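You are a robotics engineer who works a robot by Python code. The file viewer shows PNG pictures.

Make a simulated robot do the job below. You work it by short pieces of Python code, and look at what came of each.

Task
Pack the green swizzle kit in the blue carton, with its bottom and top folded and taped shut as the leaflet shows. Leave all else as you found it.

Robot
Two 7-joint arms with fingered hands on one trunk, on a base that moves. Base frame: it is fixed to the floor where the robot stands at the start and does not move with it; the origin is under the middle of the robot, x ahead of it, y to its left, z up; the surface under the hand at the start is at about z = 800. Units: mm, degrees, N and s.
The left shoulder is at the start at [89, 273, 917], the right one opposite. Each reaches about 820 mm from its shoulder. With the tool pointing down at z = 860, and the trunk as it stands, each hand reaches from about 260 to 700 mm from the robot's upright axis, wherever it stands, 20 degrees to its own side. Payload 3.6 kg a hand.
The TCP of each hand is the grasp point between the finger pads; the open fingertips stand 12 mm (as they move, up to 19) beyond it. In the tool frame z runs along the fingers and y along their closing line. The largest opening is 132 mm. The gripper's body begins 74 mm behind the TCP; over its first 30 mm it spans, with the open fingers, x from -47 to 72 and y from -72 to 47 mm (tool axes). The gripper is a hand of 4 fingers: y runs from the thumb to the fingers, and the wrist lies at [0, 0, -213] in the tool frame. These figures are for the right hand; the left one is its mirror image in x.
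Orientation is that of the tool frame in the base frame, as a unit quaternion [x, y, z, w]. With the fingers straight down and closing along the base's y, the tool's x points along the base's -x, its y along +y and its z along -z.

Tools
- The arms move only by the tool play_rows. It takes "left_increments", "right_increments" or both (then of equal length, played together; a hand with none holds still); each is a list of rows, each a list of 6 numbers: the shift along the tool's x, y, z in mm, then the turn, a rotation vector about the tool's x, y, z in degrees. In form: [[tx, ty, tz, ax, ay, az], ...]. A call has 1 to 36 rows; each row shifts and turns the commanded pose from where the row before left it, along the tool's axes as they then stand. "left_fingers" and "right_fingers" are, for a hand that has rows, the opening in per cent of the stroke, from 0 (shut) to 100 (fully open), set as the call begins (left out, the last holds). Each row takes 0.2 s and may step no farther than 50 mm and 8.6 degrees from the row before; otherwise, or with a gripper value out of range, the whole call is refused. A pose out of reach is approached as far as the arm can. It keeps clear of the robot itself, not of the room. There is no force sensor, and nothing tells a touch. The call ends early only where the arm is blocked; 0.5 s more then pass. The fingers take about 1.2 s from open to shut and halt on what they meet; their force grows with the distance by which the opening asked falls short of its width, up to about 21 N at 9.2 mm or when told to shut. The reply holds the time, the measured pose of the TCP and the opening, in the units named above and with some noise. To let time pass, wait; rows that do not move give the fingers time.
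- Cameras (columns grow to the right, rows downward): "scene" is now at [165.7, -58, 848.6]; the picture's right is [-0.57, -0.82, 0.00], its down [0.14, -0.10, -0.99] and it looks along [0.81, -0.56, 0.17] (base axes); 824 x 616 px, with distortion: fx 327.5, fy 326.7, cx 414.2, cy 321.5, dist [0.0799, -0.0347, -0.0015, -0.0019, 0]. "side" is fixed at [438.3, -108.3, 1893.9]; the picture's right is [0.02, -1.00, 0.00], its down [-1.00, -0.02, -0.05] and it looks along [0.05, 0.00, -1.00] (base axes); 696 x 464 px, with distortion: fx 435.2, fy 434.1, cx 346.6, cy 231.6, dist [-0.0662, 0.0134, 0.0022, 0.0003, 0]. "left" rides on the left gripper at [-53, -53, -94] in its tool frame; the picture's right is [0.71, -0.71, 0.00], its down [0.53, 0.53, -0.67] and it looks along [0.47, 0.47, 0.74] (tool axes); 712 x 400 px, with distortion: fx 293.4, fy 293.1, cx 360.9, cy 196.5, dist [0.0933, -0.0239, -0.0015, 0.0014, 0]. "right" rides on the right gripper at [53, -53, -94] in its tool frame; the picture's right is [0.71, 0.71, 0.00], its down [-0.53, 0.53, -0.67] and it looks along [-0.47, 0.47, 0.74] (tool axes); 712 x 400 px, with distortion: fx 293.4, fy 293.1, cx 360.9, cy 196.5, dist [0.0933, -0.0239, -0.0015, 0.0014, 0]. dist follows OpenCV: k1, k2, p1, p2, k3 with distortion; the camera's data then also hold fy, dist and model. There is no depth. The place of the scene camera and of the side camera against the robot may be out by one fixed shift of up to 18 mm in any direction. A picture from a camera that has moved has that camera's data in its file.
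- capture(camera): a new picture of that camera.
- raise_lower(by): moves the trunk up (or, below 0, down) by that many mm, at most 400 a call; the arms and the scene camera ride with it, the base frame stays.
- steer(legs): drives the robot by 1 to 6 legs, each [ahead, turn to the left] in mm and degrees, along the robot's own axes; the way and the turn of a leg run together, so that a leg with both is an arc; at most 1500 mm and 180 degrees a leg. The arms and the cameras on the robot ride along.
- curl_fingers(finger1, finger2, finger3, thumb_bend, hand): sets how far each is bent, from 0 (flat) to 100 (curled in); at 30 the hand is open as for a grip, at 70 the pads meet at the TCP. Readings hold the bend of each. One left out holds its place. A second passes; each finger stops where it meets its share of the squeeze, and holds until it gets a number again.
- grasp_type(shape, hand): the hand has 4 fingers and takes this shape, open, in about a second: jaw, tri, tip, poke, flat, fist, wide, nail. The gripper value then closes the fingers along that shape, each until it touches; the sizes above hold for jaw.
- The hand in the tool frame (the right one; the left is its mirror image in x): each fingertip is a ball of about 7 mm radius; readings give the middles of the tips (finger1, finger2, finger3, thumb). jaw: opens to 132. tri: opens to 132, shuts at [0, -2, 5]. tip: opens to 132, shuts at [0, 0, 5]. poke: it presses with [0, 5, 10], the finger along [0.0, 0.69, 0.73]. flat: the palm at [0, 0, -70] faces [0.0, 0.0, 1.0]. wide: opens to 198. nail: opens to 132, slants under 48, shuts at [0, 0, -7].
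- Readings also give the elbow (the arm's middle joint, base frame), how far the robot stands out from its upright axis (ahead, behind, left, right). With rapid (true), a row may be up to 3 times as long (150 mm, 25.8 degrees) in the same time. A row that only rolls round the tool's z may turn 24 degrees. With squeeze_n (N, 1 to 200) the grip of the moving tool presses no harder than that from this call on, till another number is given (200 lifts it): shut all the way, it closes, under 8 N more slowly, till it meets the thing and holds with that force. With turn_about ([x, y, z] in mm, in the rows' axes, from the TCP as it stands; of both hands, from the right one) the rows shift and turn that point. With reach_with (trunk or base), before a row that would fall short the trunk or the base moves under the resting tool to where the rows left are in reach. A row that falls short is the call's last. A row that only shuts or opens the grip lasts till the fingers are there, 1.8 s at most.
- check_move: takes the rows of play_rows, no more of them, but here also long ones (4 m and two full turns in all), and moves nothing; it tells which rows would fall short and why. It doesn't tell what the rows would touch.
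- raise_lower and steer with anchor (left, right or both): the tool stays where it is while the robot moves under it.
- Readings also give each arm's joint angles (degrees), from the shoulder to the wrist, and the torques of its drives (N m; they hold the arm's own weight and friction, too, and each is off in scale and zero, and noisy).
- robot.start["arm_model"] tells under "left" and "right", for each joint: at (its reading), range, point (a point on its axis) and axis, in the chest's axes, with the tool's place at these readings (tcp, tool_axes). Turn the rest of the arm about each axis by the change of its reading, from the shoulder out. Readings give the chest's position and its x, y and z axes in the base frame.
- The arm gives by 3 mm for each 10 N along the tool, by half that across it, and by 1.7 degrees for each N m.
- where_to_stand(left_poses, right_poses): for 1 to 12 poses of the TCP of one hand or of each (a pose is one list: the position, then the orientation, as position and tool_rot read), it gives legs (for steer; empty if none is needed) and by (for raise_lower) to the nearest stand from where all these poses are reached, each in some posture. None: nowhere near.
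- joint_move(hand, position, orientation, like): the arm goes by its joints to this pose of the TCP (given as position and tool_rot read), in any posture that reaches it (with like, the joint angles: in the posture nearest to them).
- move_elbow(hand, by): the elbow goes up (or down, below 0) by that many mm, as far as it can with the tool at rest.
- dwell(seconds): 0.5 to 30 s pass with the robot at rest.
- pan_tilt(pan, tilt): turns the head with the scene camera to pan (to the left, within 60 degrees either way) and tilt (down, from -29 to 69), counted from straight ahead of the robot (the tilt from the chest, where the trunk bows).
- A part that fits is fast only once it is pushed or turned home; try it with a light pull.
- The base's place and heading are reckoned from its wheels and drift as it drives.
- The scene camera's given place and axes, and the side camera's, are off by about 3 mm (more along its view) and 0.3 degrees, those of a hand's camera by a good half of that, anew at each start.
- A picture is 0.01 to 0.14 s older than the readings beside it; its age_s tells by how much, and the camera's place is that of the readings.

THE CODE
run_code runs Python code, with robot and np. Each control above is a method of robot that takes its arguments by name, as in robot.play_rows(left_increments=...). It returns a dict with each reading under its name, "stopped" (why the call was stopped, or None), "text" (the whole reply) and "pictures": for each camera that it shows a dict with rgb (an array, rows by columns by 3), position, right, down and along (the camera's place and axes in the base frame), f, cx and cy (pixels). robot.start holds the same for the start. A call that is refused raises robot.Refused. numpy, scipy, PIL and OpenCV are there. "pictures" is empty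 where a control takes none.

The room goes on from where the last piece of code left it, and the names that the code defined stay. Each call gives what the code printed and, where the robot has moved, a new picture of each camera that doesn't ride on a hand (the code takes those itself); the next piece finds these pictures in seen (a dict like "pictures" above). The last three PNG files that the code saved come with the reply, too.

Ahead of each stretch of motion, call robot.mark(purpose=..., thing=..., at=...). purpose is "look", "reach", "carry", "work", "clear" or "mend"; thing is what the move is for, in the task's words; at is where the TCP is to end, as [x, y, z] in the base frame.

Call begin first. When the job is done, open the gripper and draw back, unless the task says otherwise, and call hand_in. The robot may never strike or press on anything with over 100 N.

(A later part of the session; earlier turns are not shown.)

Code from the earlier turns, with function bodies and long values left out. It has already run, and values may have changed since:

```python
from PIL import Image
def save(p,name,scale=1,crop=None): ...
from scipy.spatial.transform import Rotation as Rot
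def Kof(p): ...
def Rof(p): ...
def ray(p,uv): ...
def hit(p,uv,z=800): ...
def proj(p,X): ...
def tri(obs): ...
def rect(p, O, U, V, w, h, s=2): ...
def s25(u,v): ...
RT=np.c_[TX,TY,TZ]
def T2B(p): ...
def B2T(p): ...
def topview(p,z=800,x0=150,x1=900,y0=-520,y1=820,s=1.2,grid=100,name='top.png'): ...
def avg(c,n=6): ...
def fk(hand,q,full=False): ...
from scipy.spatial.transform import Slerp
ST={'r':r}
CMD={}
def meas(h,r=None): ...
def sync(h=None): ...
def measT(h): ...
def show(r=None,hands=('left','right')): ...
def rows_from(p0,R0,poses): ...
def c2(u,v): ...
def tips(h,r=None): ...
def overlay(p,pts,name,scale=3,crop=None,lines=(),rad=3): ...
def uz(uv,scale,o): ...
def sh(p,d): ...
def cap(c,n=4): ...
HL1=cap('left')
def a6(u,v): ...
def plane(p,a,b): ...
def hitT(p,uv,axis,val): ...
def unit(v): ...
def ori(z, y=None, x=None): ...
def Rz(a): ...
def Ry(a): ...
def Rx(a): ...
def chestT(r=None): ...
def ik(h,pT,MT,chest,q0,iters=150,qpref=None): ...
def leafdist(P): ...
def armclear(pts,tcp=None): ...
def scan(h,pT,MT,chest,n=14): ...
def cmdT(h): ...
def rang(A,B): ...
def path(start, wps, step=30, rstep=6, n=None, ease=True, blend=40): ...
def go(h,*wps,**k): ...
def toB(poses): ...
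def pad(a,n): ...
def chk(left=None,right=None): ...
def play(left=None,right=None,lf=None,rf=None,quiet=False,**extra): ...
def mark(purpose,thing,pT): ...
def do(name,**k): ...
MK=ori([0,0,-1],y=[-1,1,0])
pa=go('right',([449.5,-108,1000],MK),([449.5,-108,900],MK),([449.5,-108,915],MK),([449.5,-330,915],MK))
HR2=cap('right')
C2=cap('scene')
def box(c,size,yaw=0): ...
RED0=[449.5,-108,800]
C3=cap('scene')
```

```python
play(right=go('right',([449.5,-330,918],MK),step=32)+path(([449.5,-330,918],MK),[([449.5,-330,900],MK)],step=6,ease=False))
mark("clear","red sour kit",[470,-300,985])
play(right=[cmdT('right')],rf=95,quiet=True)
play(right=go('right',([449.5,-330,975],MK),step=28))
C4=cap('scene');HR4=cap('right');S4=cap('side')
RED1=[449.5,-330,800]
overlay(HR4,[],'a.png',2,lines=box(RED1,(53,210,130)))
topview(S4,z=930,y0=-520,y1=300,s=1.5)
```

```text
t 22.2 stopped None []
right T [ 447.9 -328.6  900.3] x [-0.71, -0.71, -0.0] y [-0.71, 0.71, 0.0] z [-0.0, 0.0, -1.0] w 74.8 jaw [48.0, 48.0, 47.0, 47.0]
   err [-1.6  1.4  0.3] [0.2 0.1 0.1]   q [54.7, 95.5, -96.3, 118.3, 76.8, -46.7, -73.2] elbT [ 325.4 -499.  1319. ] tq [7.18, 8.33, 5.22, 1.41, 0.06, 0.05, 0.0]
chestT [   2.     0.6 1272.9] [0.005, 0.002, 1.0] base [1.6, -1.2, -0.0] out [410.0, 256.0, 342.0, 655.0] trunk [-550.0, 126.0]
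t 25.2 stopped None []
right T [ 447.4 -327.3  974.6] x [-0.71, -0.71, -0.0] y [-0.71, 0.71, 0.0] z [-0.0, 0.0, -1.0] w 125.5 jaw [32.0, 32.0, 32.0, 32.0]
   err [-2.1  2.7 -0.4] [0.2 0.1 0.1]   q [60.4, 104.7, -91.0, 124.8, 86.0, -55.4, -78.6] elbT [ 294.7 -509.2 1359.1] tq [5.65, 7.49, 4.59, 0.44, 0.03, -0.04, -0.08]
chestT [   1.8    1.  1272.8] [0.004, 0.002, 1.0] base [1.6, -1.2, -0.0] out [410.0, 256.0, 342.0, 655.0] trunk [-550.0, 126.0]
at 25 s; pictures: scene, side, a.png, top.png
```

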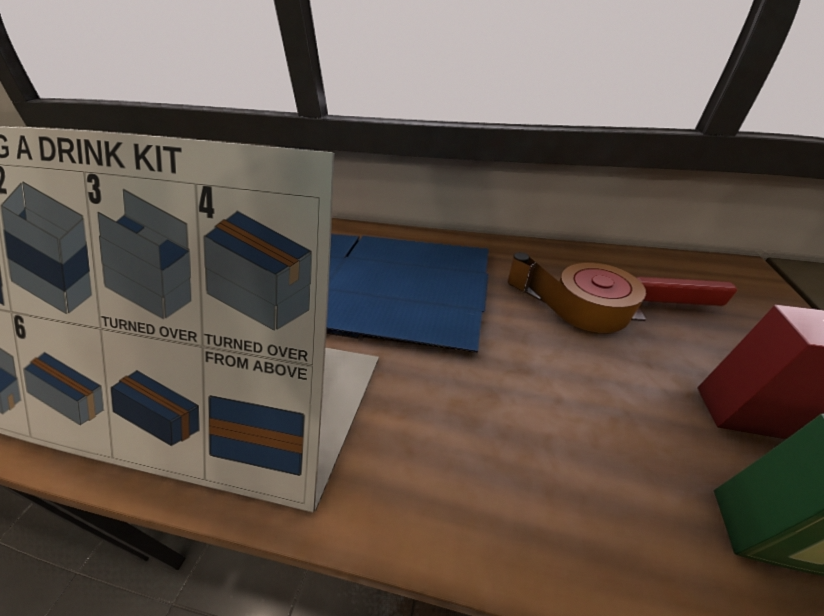

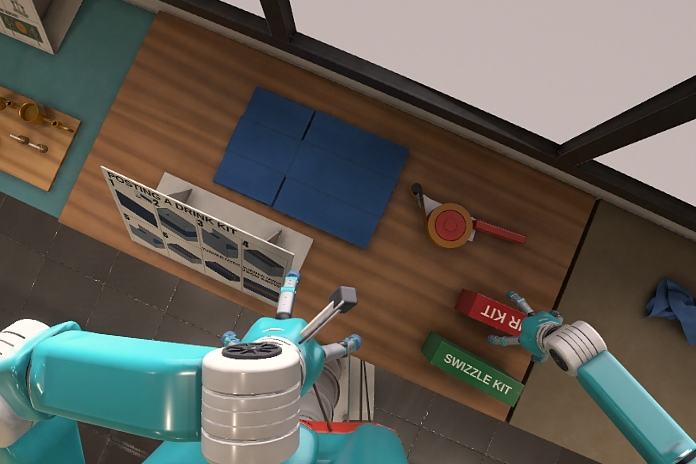

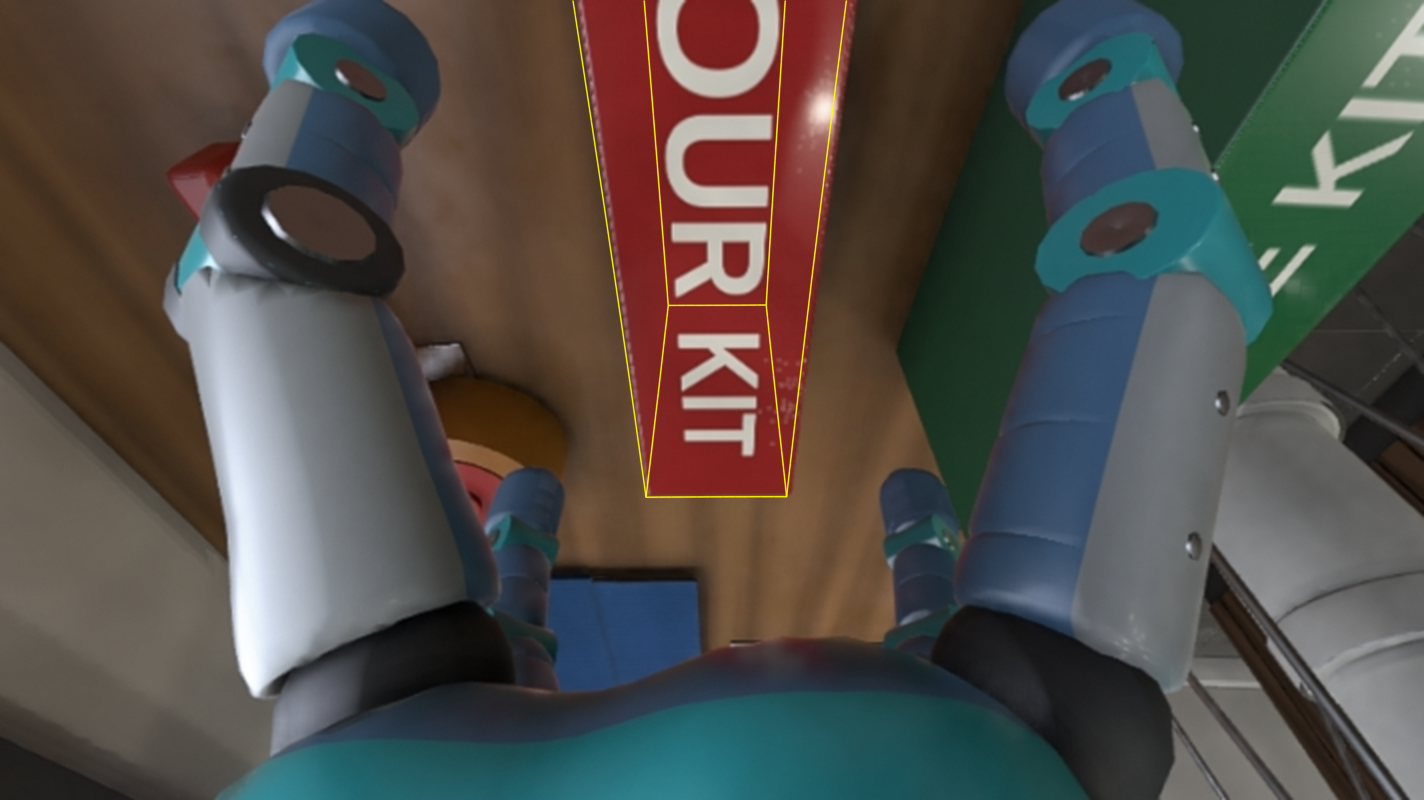

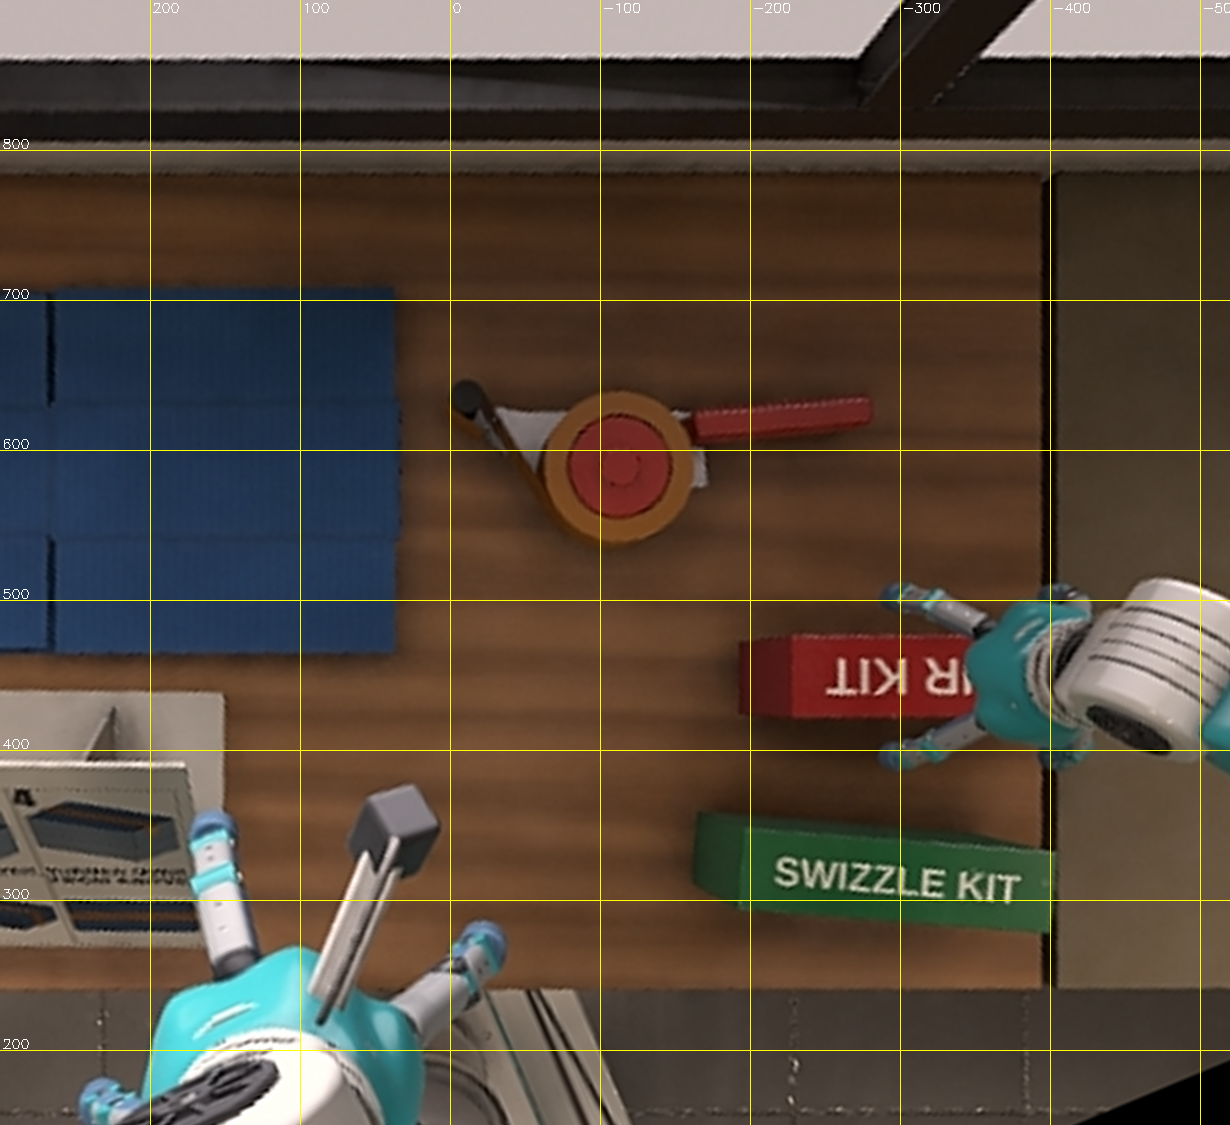

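```python
C4=cap('scene',12);S4=cap('side',12)
save(C4,'a.png',7,(500,240,745,340))
save(S4,'b.png',12,(400,172,535,255))
g=(C4['rgb'][245:305,500:570].astype(float)/255)**.6*255
Image.fromarray(g.astype(np.uint8)).resize((70*18,60*18),Image.BICUBIC).save('c.png')
```

```text
at 25 s; pictures: a.png, b.png, c.png
```

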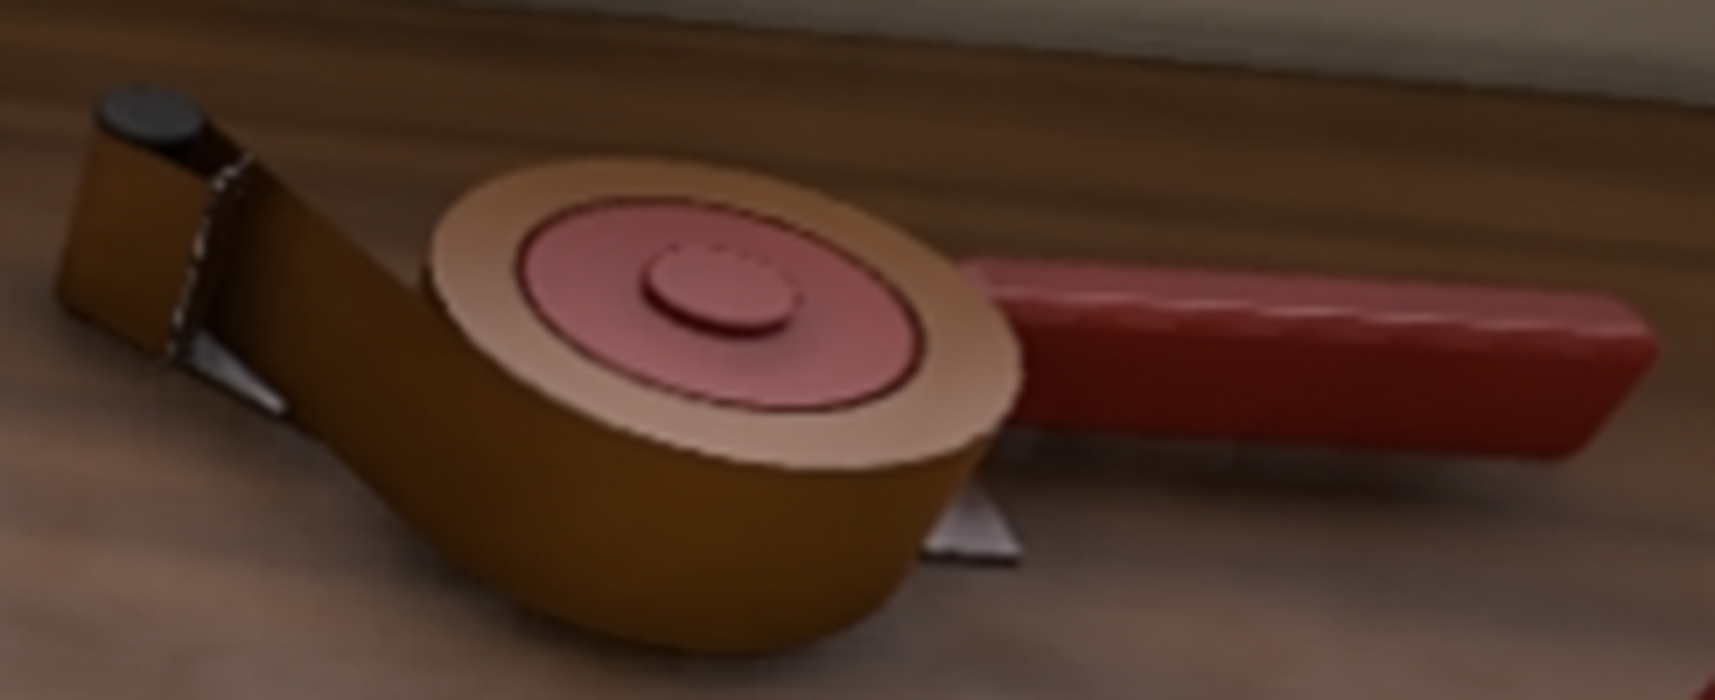

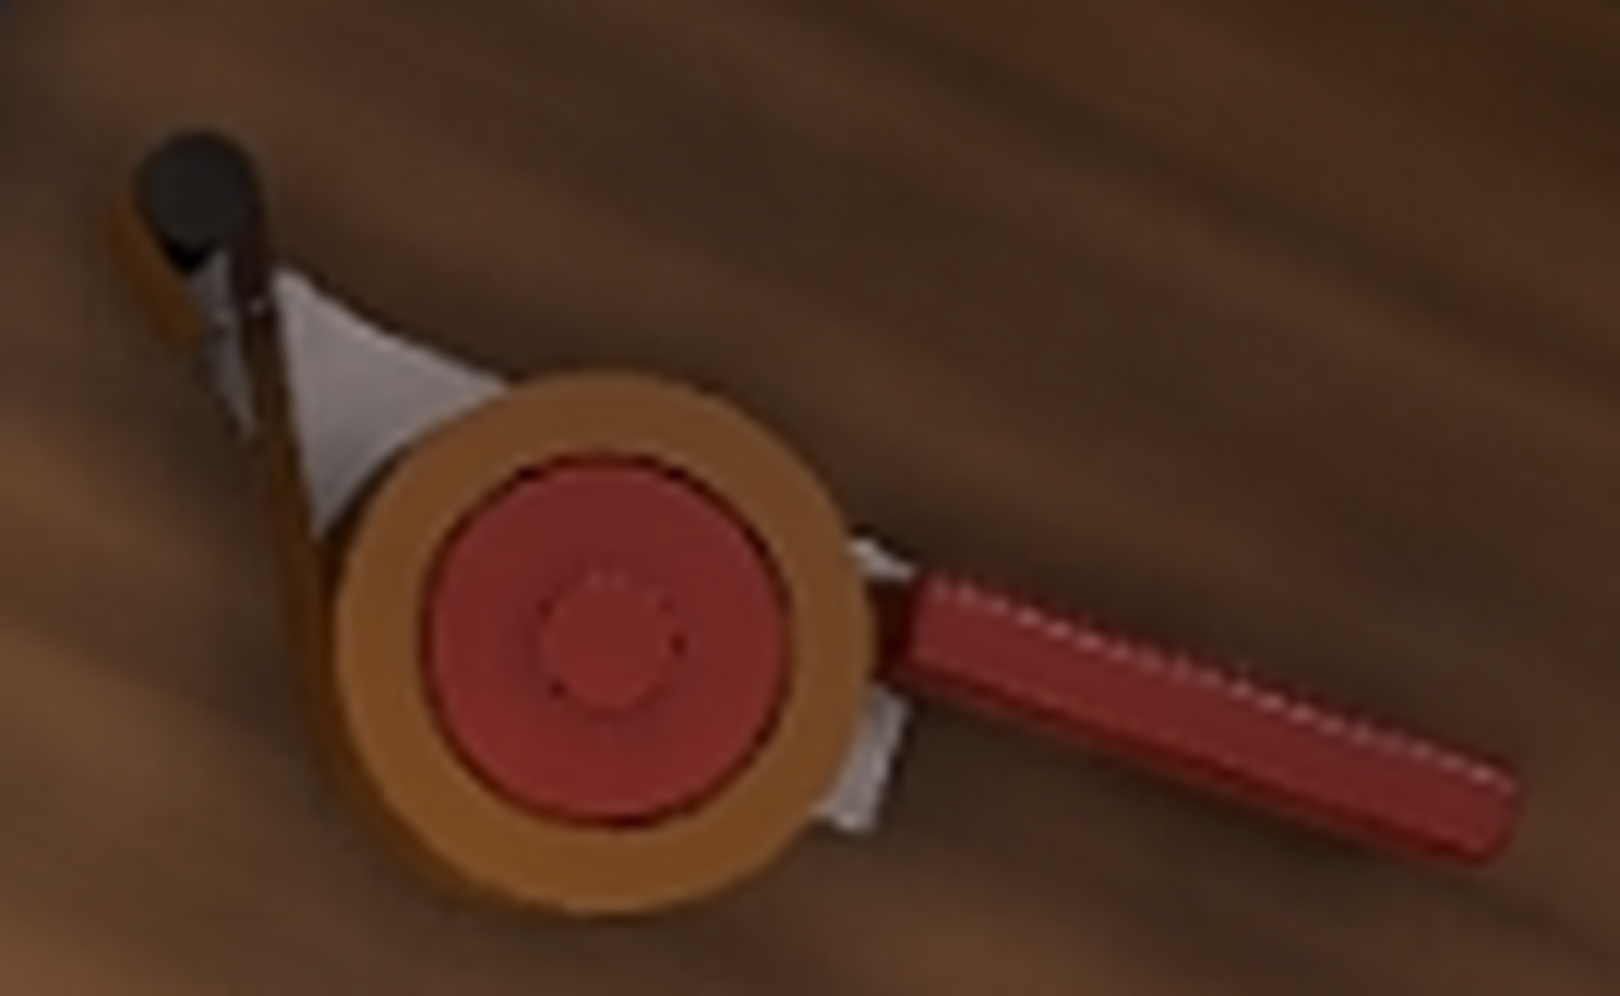

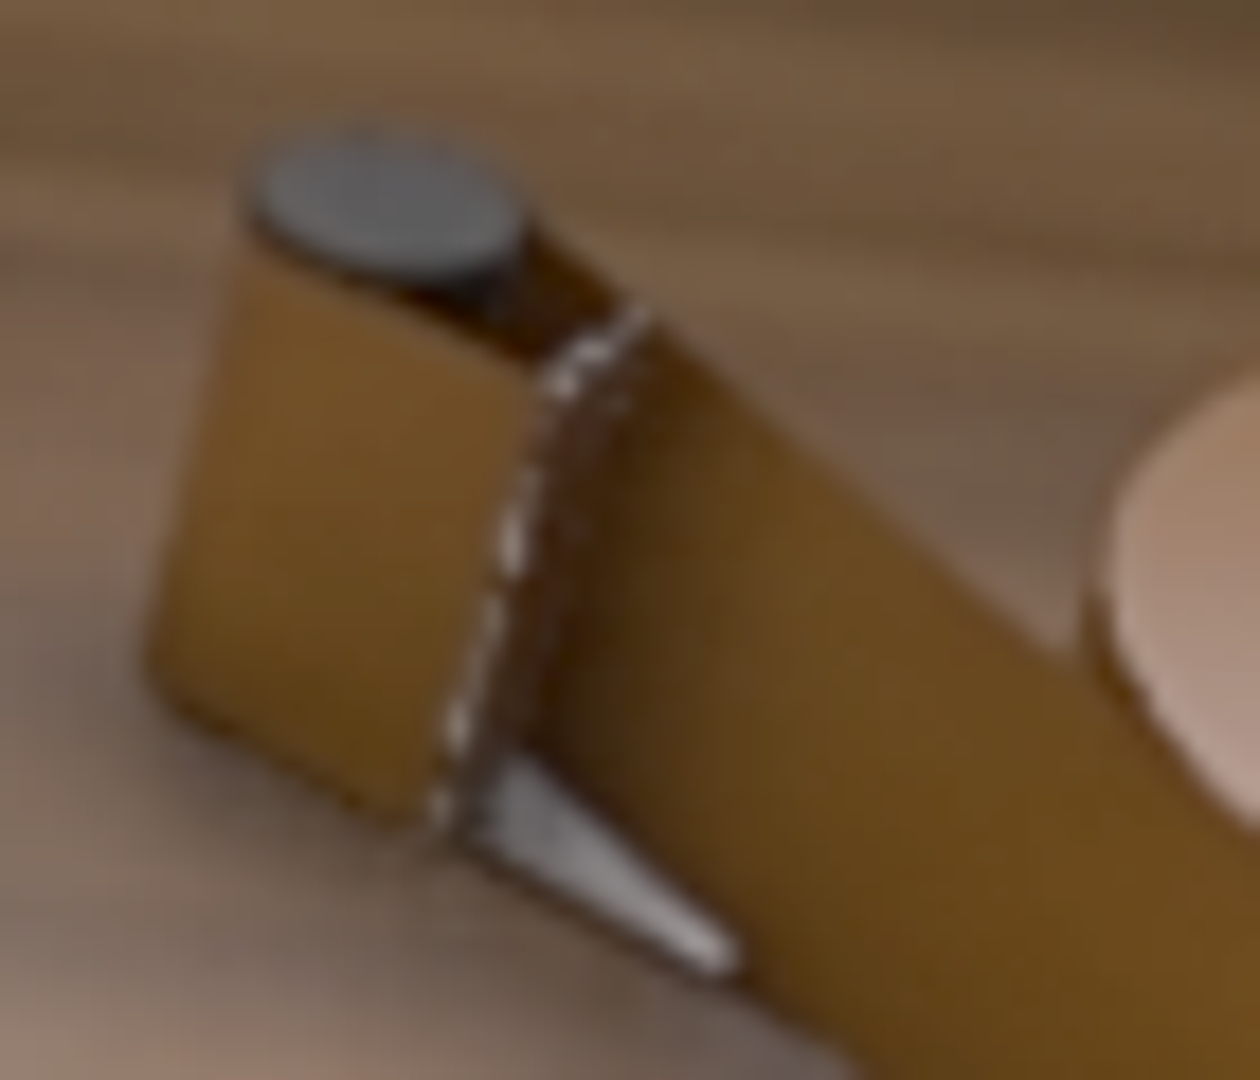

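```python
ca=lambda u,v:uz((u,v),7,(500,240));sb=lambda u,v:uz((u,v),12,(400,172));cc=lambda u,v:uz((u,v),18,(500,245))
for n,a_,b_ in [('roller top',ca(151,114),sb(197,190)),('knob',ca(725,285),sb(611,641)),('hub',ca(720,303),sb(606,639)),('plate corner',ca(1022,556),sb(872,832)),('handle end top near',ca(1660,345),sb(1497,850)),('handle end top far',ca(1622,300),sb(1526,778)),('handle root far',ca(965,258),sb(925,575)),('blade back',cc(648,312),sb(262,300))]:
    X,e=tri([(C4,a_),(S4,b_)]);print(n,B2T(X),np.round(e,1))
for n,uv,z in [('roller',ca(151,114),856),('tail top end',cc(535,375),853),('tail top start',cc(245,262),853),('blade tip top',cc(548,385),855),('blade back',cc(648,312),855),('blade bottom',cc(440,830),805),('tail bottom start',cc(150,670),805),('plate edge',cc(730,975),802),('roll left',ca(428,250),853),('roll right',ca(1022,370),853),('roll near',ca(760,462),853),('roll far',ca(680,159),853),('handle end bottom',ca(1570,460),808),('handle bottom mid',ca(1010,425),808)]:
    print(n,B2T(hit(C4,uv,z)))
for n,uv,z in [('roller',sb(197,190),856),('hub',sb(606,639),856),('roll l',sb(335,640),853),('roll r',sb(873,640),853),('h1',sb(925,575),850),('h2',sb(1526,778),850),('h3',sb(1497,850),850),('h4',sb(905,655),850),('h bottom',sb(1470,868),808),('tail end',sb(215,335),853),('blade back',sb(262,300),855),('plate',sb(275,268),803),('plate2',sb(510,385),803),('plate3',sb(912,572),803)]:
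    print('side',n,B2T(hit(S4,uv,z)))
```

```text
roller top [650.8 -14.9 858.2] [1.6 1.6]
knob [ 601.3 -126.   860.1] [1.2 1.2]
hub [ 601.9 -126.3  855.4] [0.7 0.7]
plate corner [ 595.8 -202.1  805.2] [1.5 1.5]
handle end top near [ 638.  -310.2  846.7] [0.9 0.9]
handle end top far [ 653.9 -309.9  846.8] [1. 1.]
handle root far [ 640.9 -182.4  848.5] [0.2 0.2]
blade back [635.6 -35.9 858.8] [1.2 1.2]
roller [654.6 -13.8 856. ]
tail top end [633.1 -26.5 853. ]
tail top start [647.1  -1.9 853. ]
blade tip top [628.3 -27.  855. ]
blade back [642.2 -35.9 855. ]
blade bottom [631.7 -29.2 805. ]
tail bottom start [652.3  -2.7 805. ]
plate edge [618.8 -54.8 802. ]
roll left [614.1 -71.3 853. ]
roll right [ 593.3 -179.4  853. ]
roll near [ 551.8 -124.6  853. ]
roll far [ 663.2 -128.8  853. ]
handle end bottom [ 651.3 -319.6  808. ]
handle bottom mid [ 639.8 -208.2  808. ]
side roller [651.1 -16.7 856. ]
side hub [ 601.6 -126.9  856. ]
side roll l [579.8 -77.9 853. ]
side roll r [ 623.7 -176.6  853. ]
side h1 [ 640.6 -181.9  850. ]
side h2 [ 652.7 -309.7  850. ]
side h3 [ 636.9 -309.8  850. ]
side h4 [ 624.1 -184.4  850. ]
side h bottom [ 639.2 -321.3  808. ]
side tail end [626.3 -31.8 853. ]
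side blade back [636.2 -37.4 855. ]
side plate [653.7 -42.6 803. ]
side plate2 [651.1 -97.5 803. ]
side plate3 [ 649.3 -190.5  803. ]
at 25 s; pictures: none, as the robot has not moved
```

```python
save(HL1,'a.png',7,(345,0,545,200))
save(S4,'b.png',10,(290,335,400,440))
save(HR4,'c.png',4,(560,150,712,400))
```

```text
at 25 s; pictures: a.png, b.png, c.png
```

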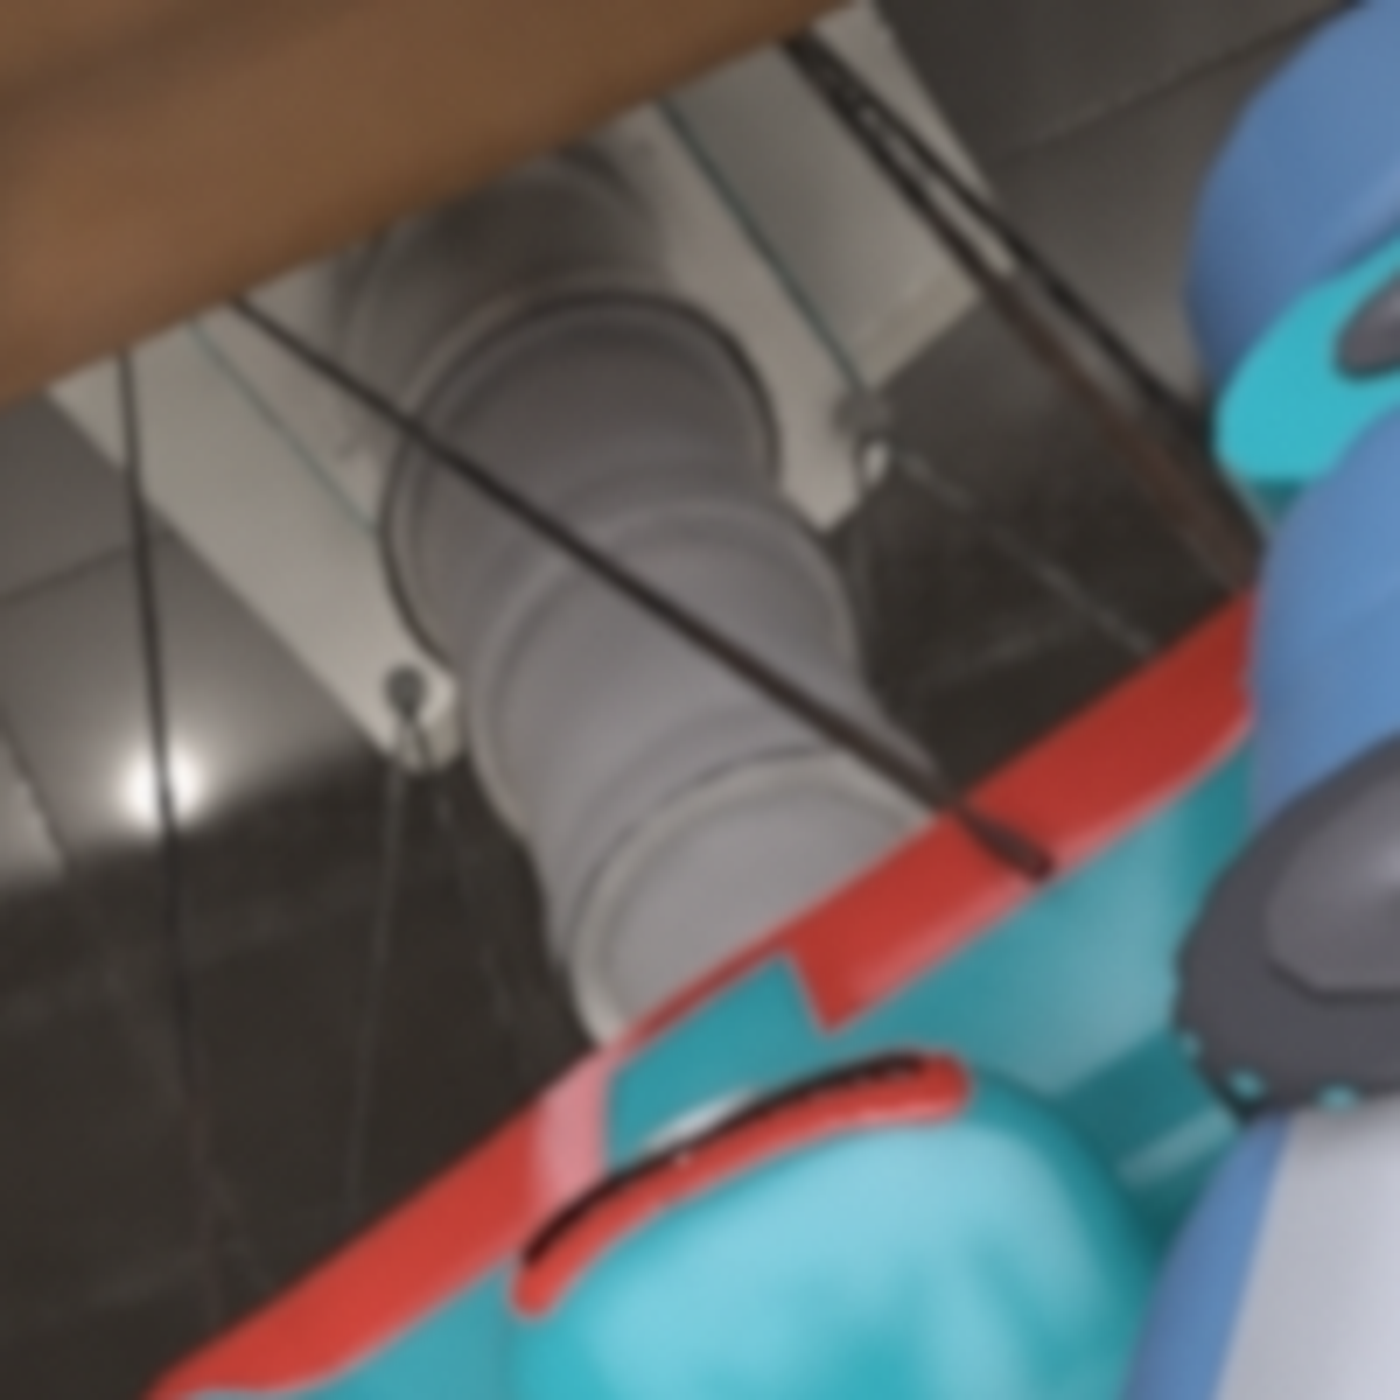

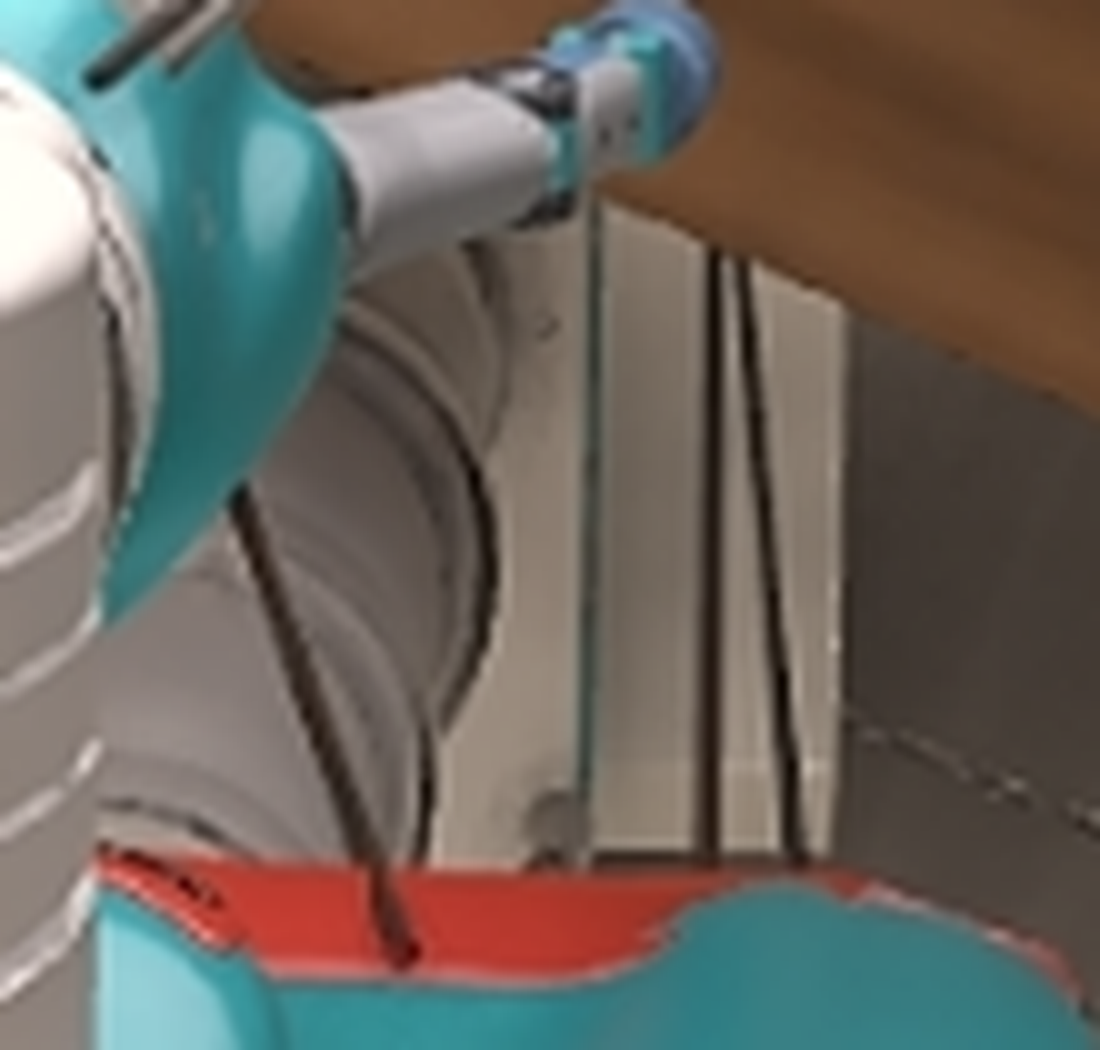

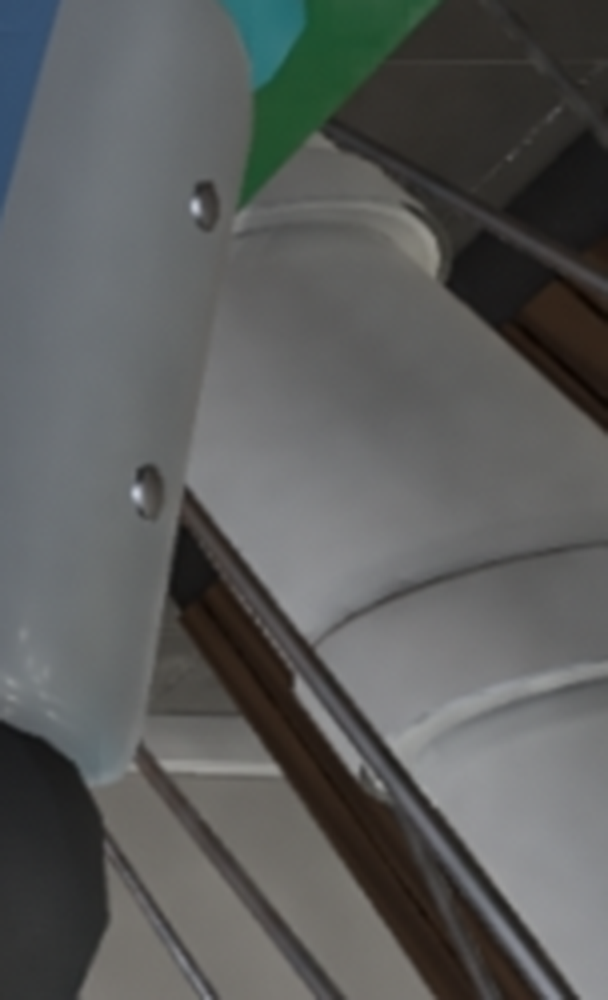

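```python
GUN0=dict(roller=np.array([652,-15.5,830.]),roll=np.array([602,-126.5,830.]),blade=np.array([629,-29,830.]),h0=np.array([632,-183,830.]),h1=np.array([646,-312,830.]))
mark("reach","blue carton",[575,28,812])
play(right=go('right',([440,-200,1150],ori([.25,0,-1],y=[-.4,1,0])),step=42),quiet=True)
r=do('steer',legs=[[0,62.4],[177,0],[0,-95],[25,0]]);sync();show()
b=r['robot x, y, heading'];print(B2T([b[0],b[1],0]),b[2]+22.6)
C5=cap('scene',6);S5=cap('side',6)
def carton_flat():
    L=[[(471,33,812),(739,35,812),(737,457,806),(470,455,806),(471,33,812)],[(555,33,812),(555,456,806)],[(655,34,812),(655,456,806)],[(471,292,812),(738,292,812)]]
    return [T2B(l) for l in L]
LEAF=[T2B([(250,162,802),(397,163,1067),(397,582,1067),(250,582,802),(250,162,802),(437,162,803),(437,582,803)])]
TAB=[T2B([(215,-455,800),(830,-455,800),(830,792,800),(215,792,800),(215,-455,800)])]
overlay(C5,[T2B(GUN0['roller']+[0,0,27]),T2B(GUN0['roll']+[0,0,27])],'a.png',2,lines=carton_flat()+LEAF+TAB+box(RED1,(53,210,130)))
overlay(S5,np.r_[tips('left'),tips('right')],'b.png',2.3,lines=carton_flat()+LEAF+TAB+box(RED1,(53,210,130)))
```

```text
t 37.2 stopped None []
left T [ 344.7  102.7 1373.2] x [-0.98, 0.19, -0.0] y [0.19, 0.98, -0.0] z [0.0, -0.0, -1.0] w 131.9 jaw [30.0, 30.0, 30.0, 30.0]
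   err [0. 0. 0.] [0. 0. 0.]   q [121.4, 22.3, -57.3, 74.7, -61.9, 111.0, -1.0] elbT [ 364.4  366.5 1474.3] tq [10.06, 5.64, 4.04, -2.49, -0.13, -0.08, 0.05]
right T [ 285.5 -204.4 1151.7] x [-0.95, 0.2, -0.22] y [0.22, 0.97, -0.08] z [0.2, -0.13, -0.97] w 125.5 jaw [32.0, 32.0, 32.0, 32.0]
   err [0. 0. 0.] [0. 0. 0.]   q [88.5, 99.2, -76.3, 141.3, 93.9, -81.2, -26.6] elbT [  35.4 -371.6 1386.4] tq [5.44, 2.16, 4.01, -1.1, -0.32, 0.14, 0.0]
chestT [  29.8  203.6 1271.1] [0.003, -0.001, 1.0] base [107.7, 176.4, -33.6] out [407.0, 251.0, 342.0, 639.0] trunk [-549.0, 127.0]
[ 31.6 204.2   0. ] -11.0
at 37 s; pictures: scene, side, a.png, b.png
```

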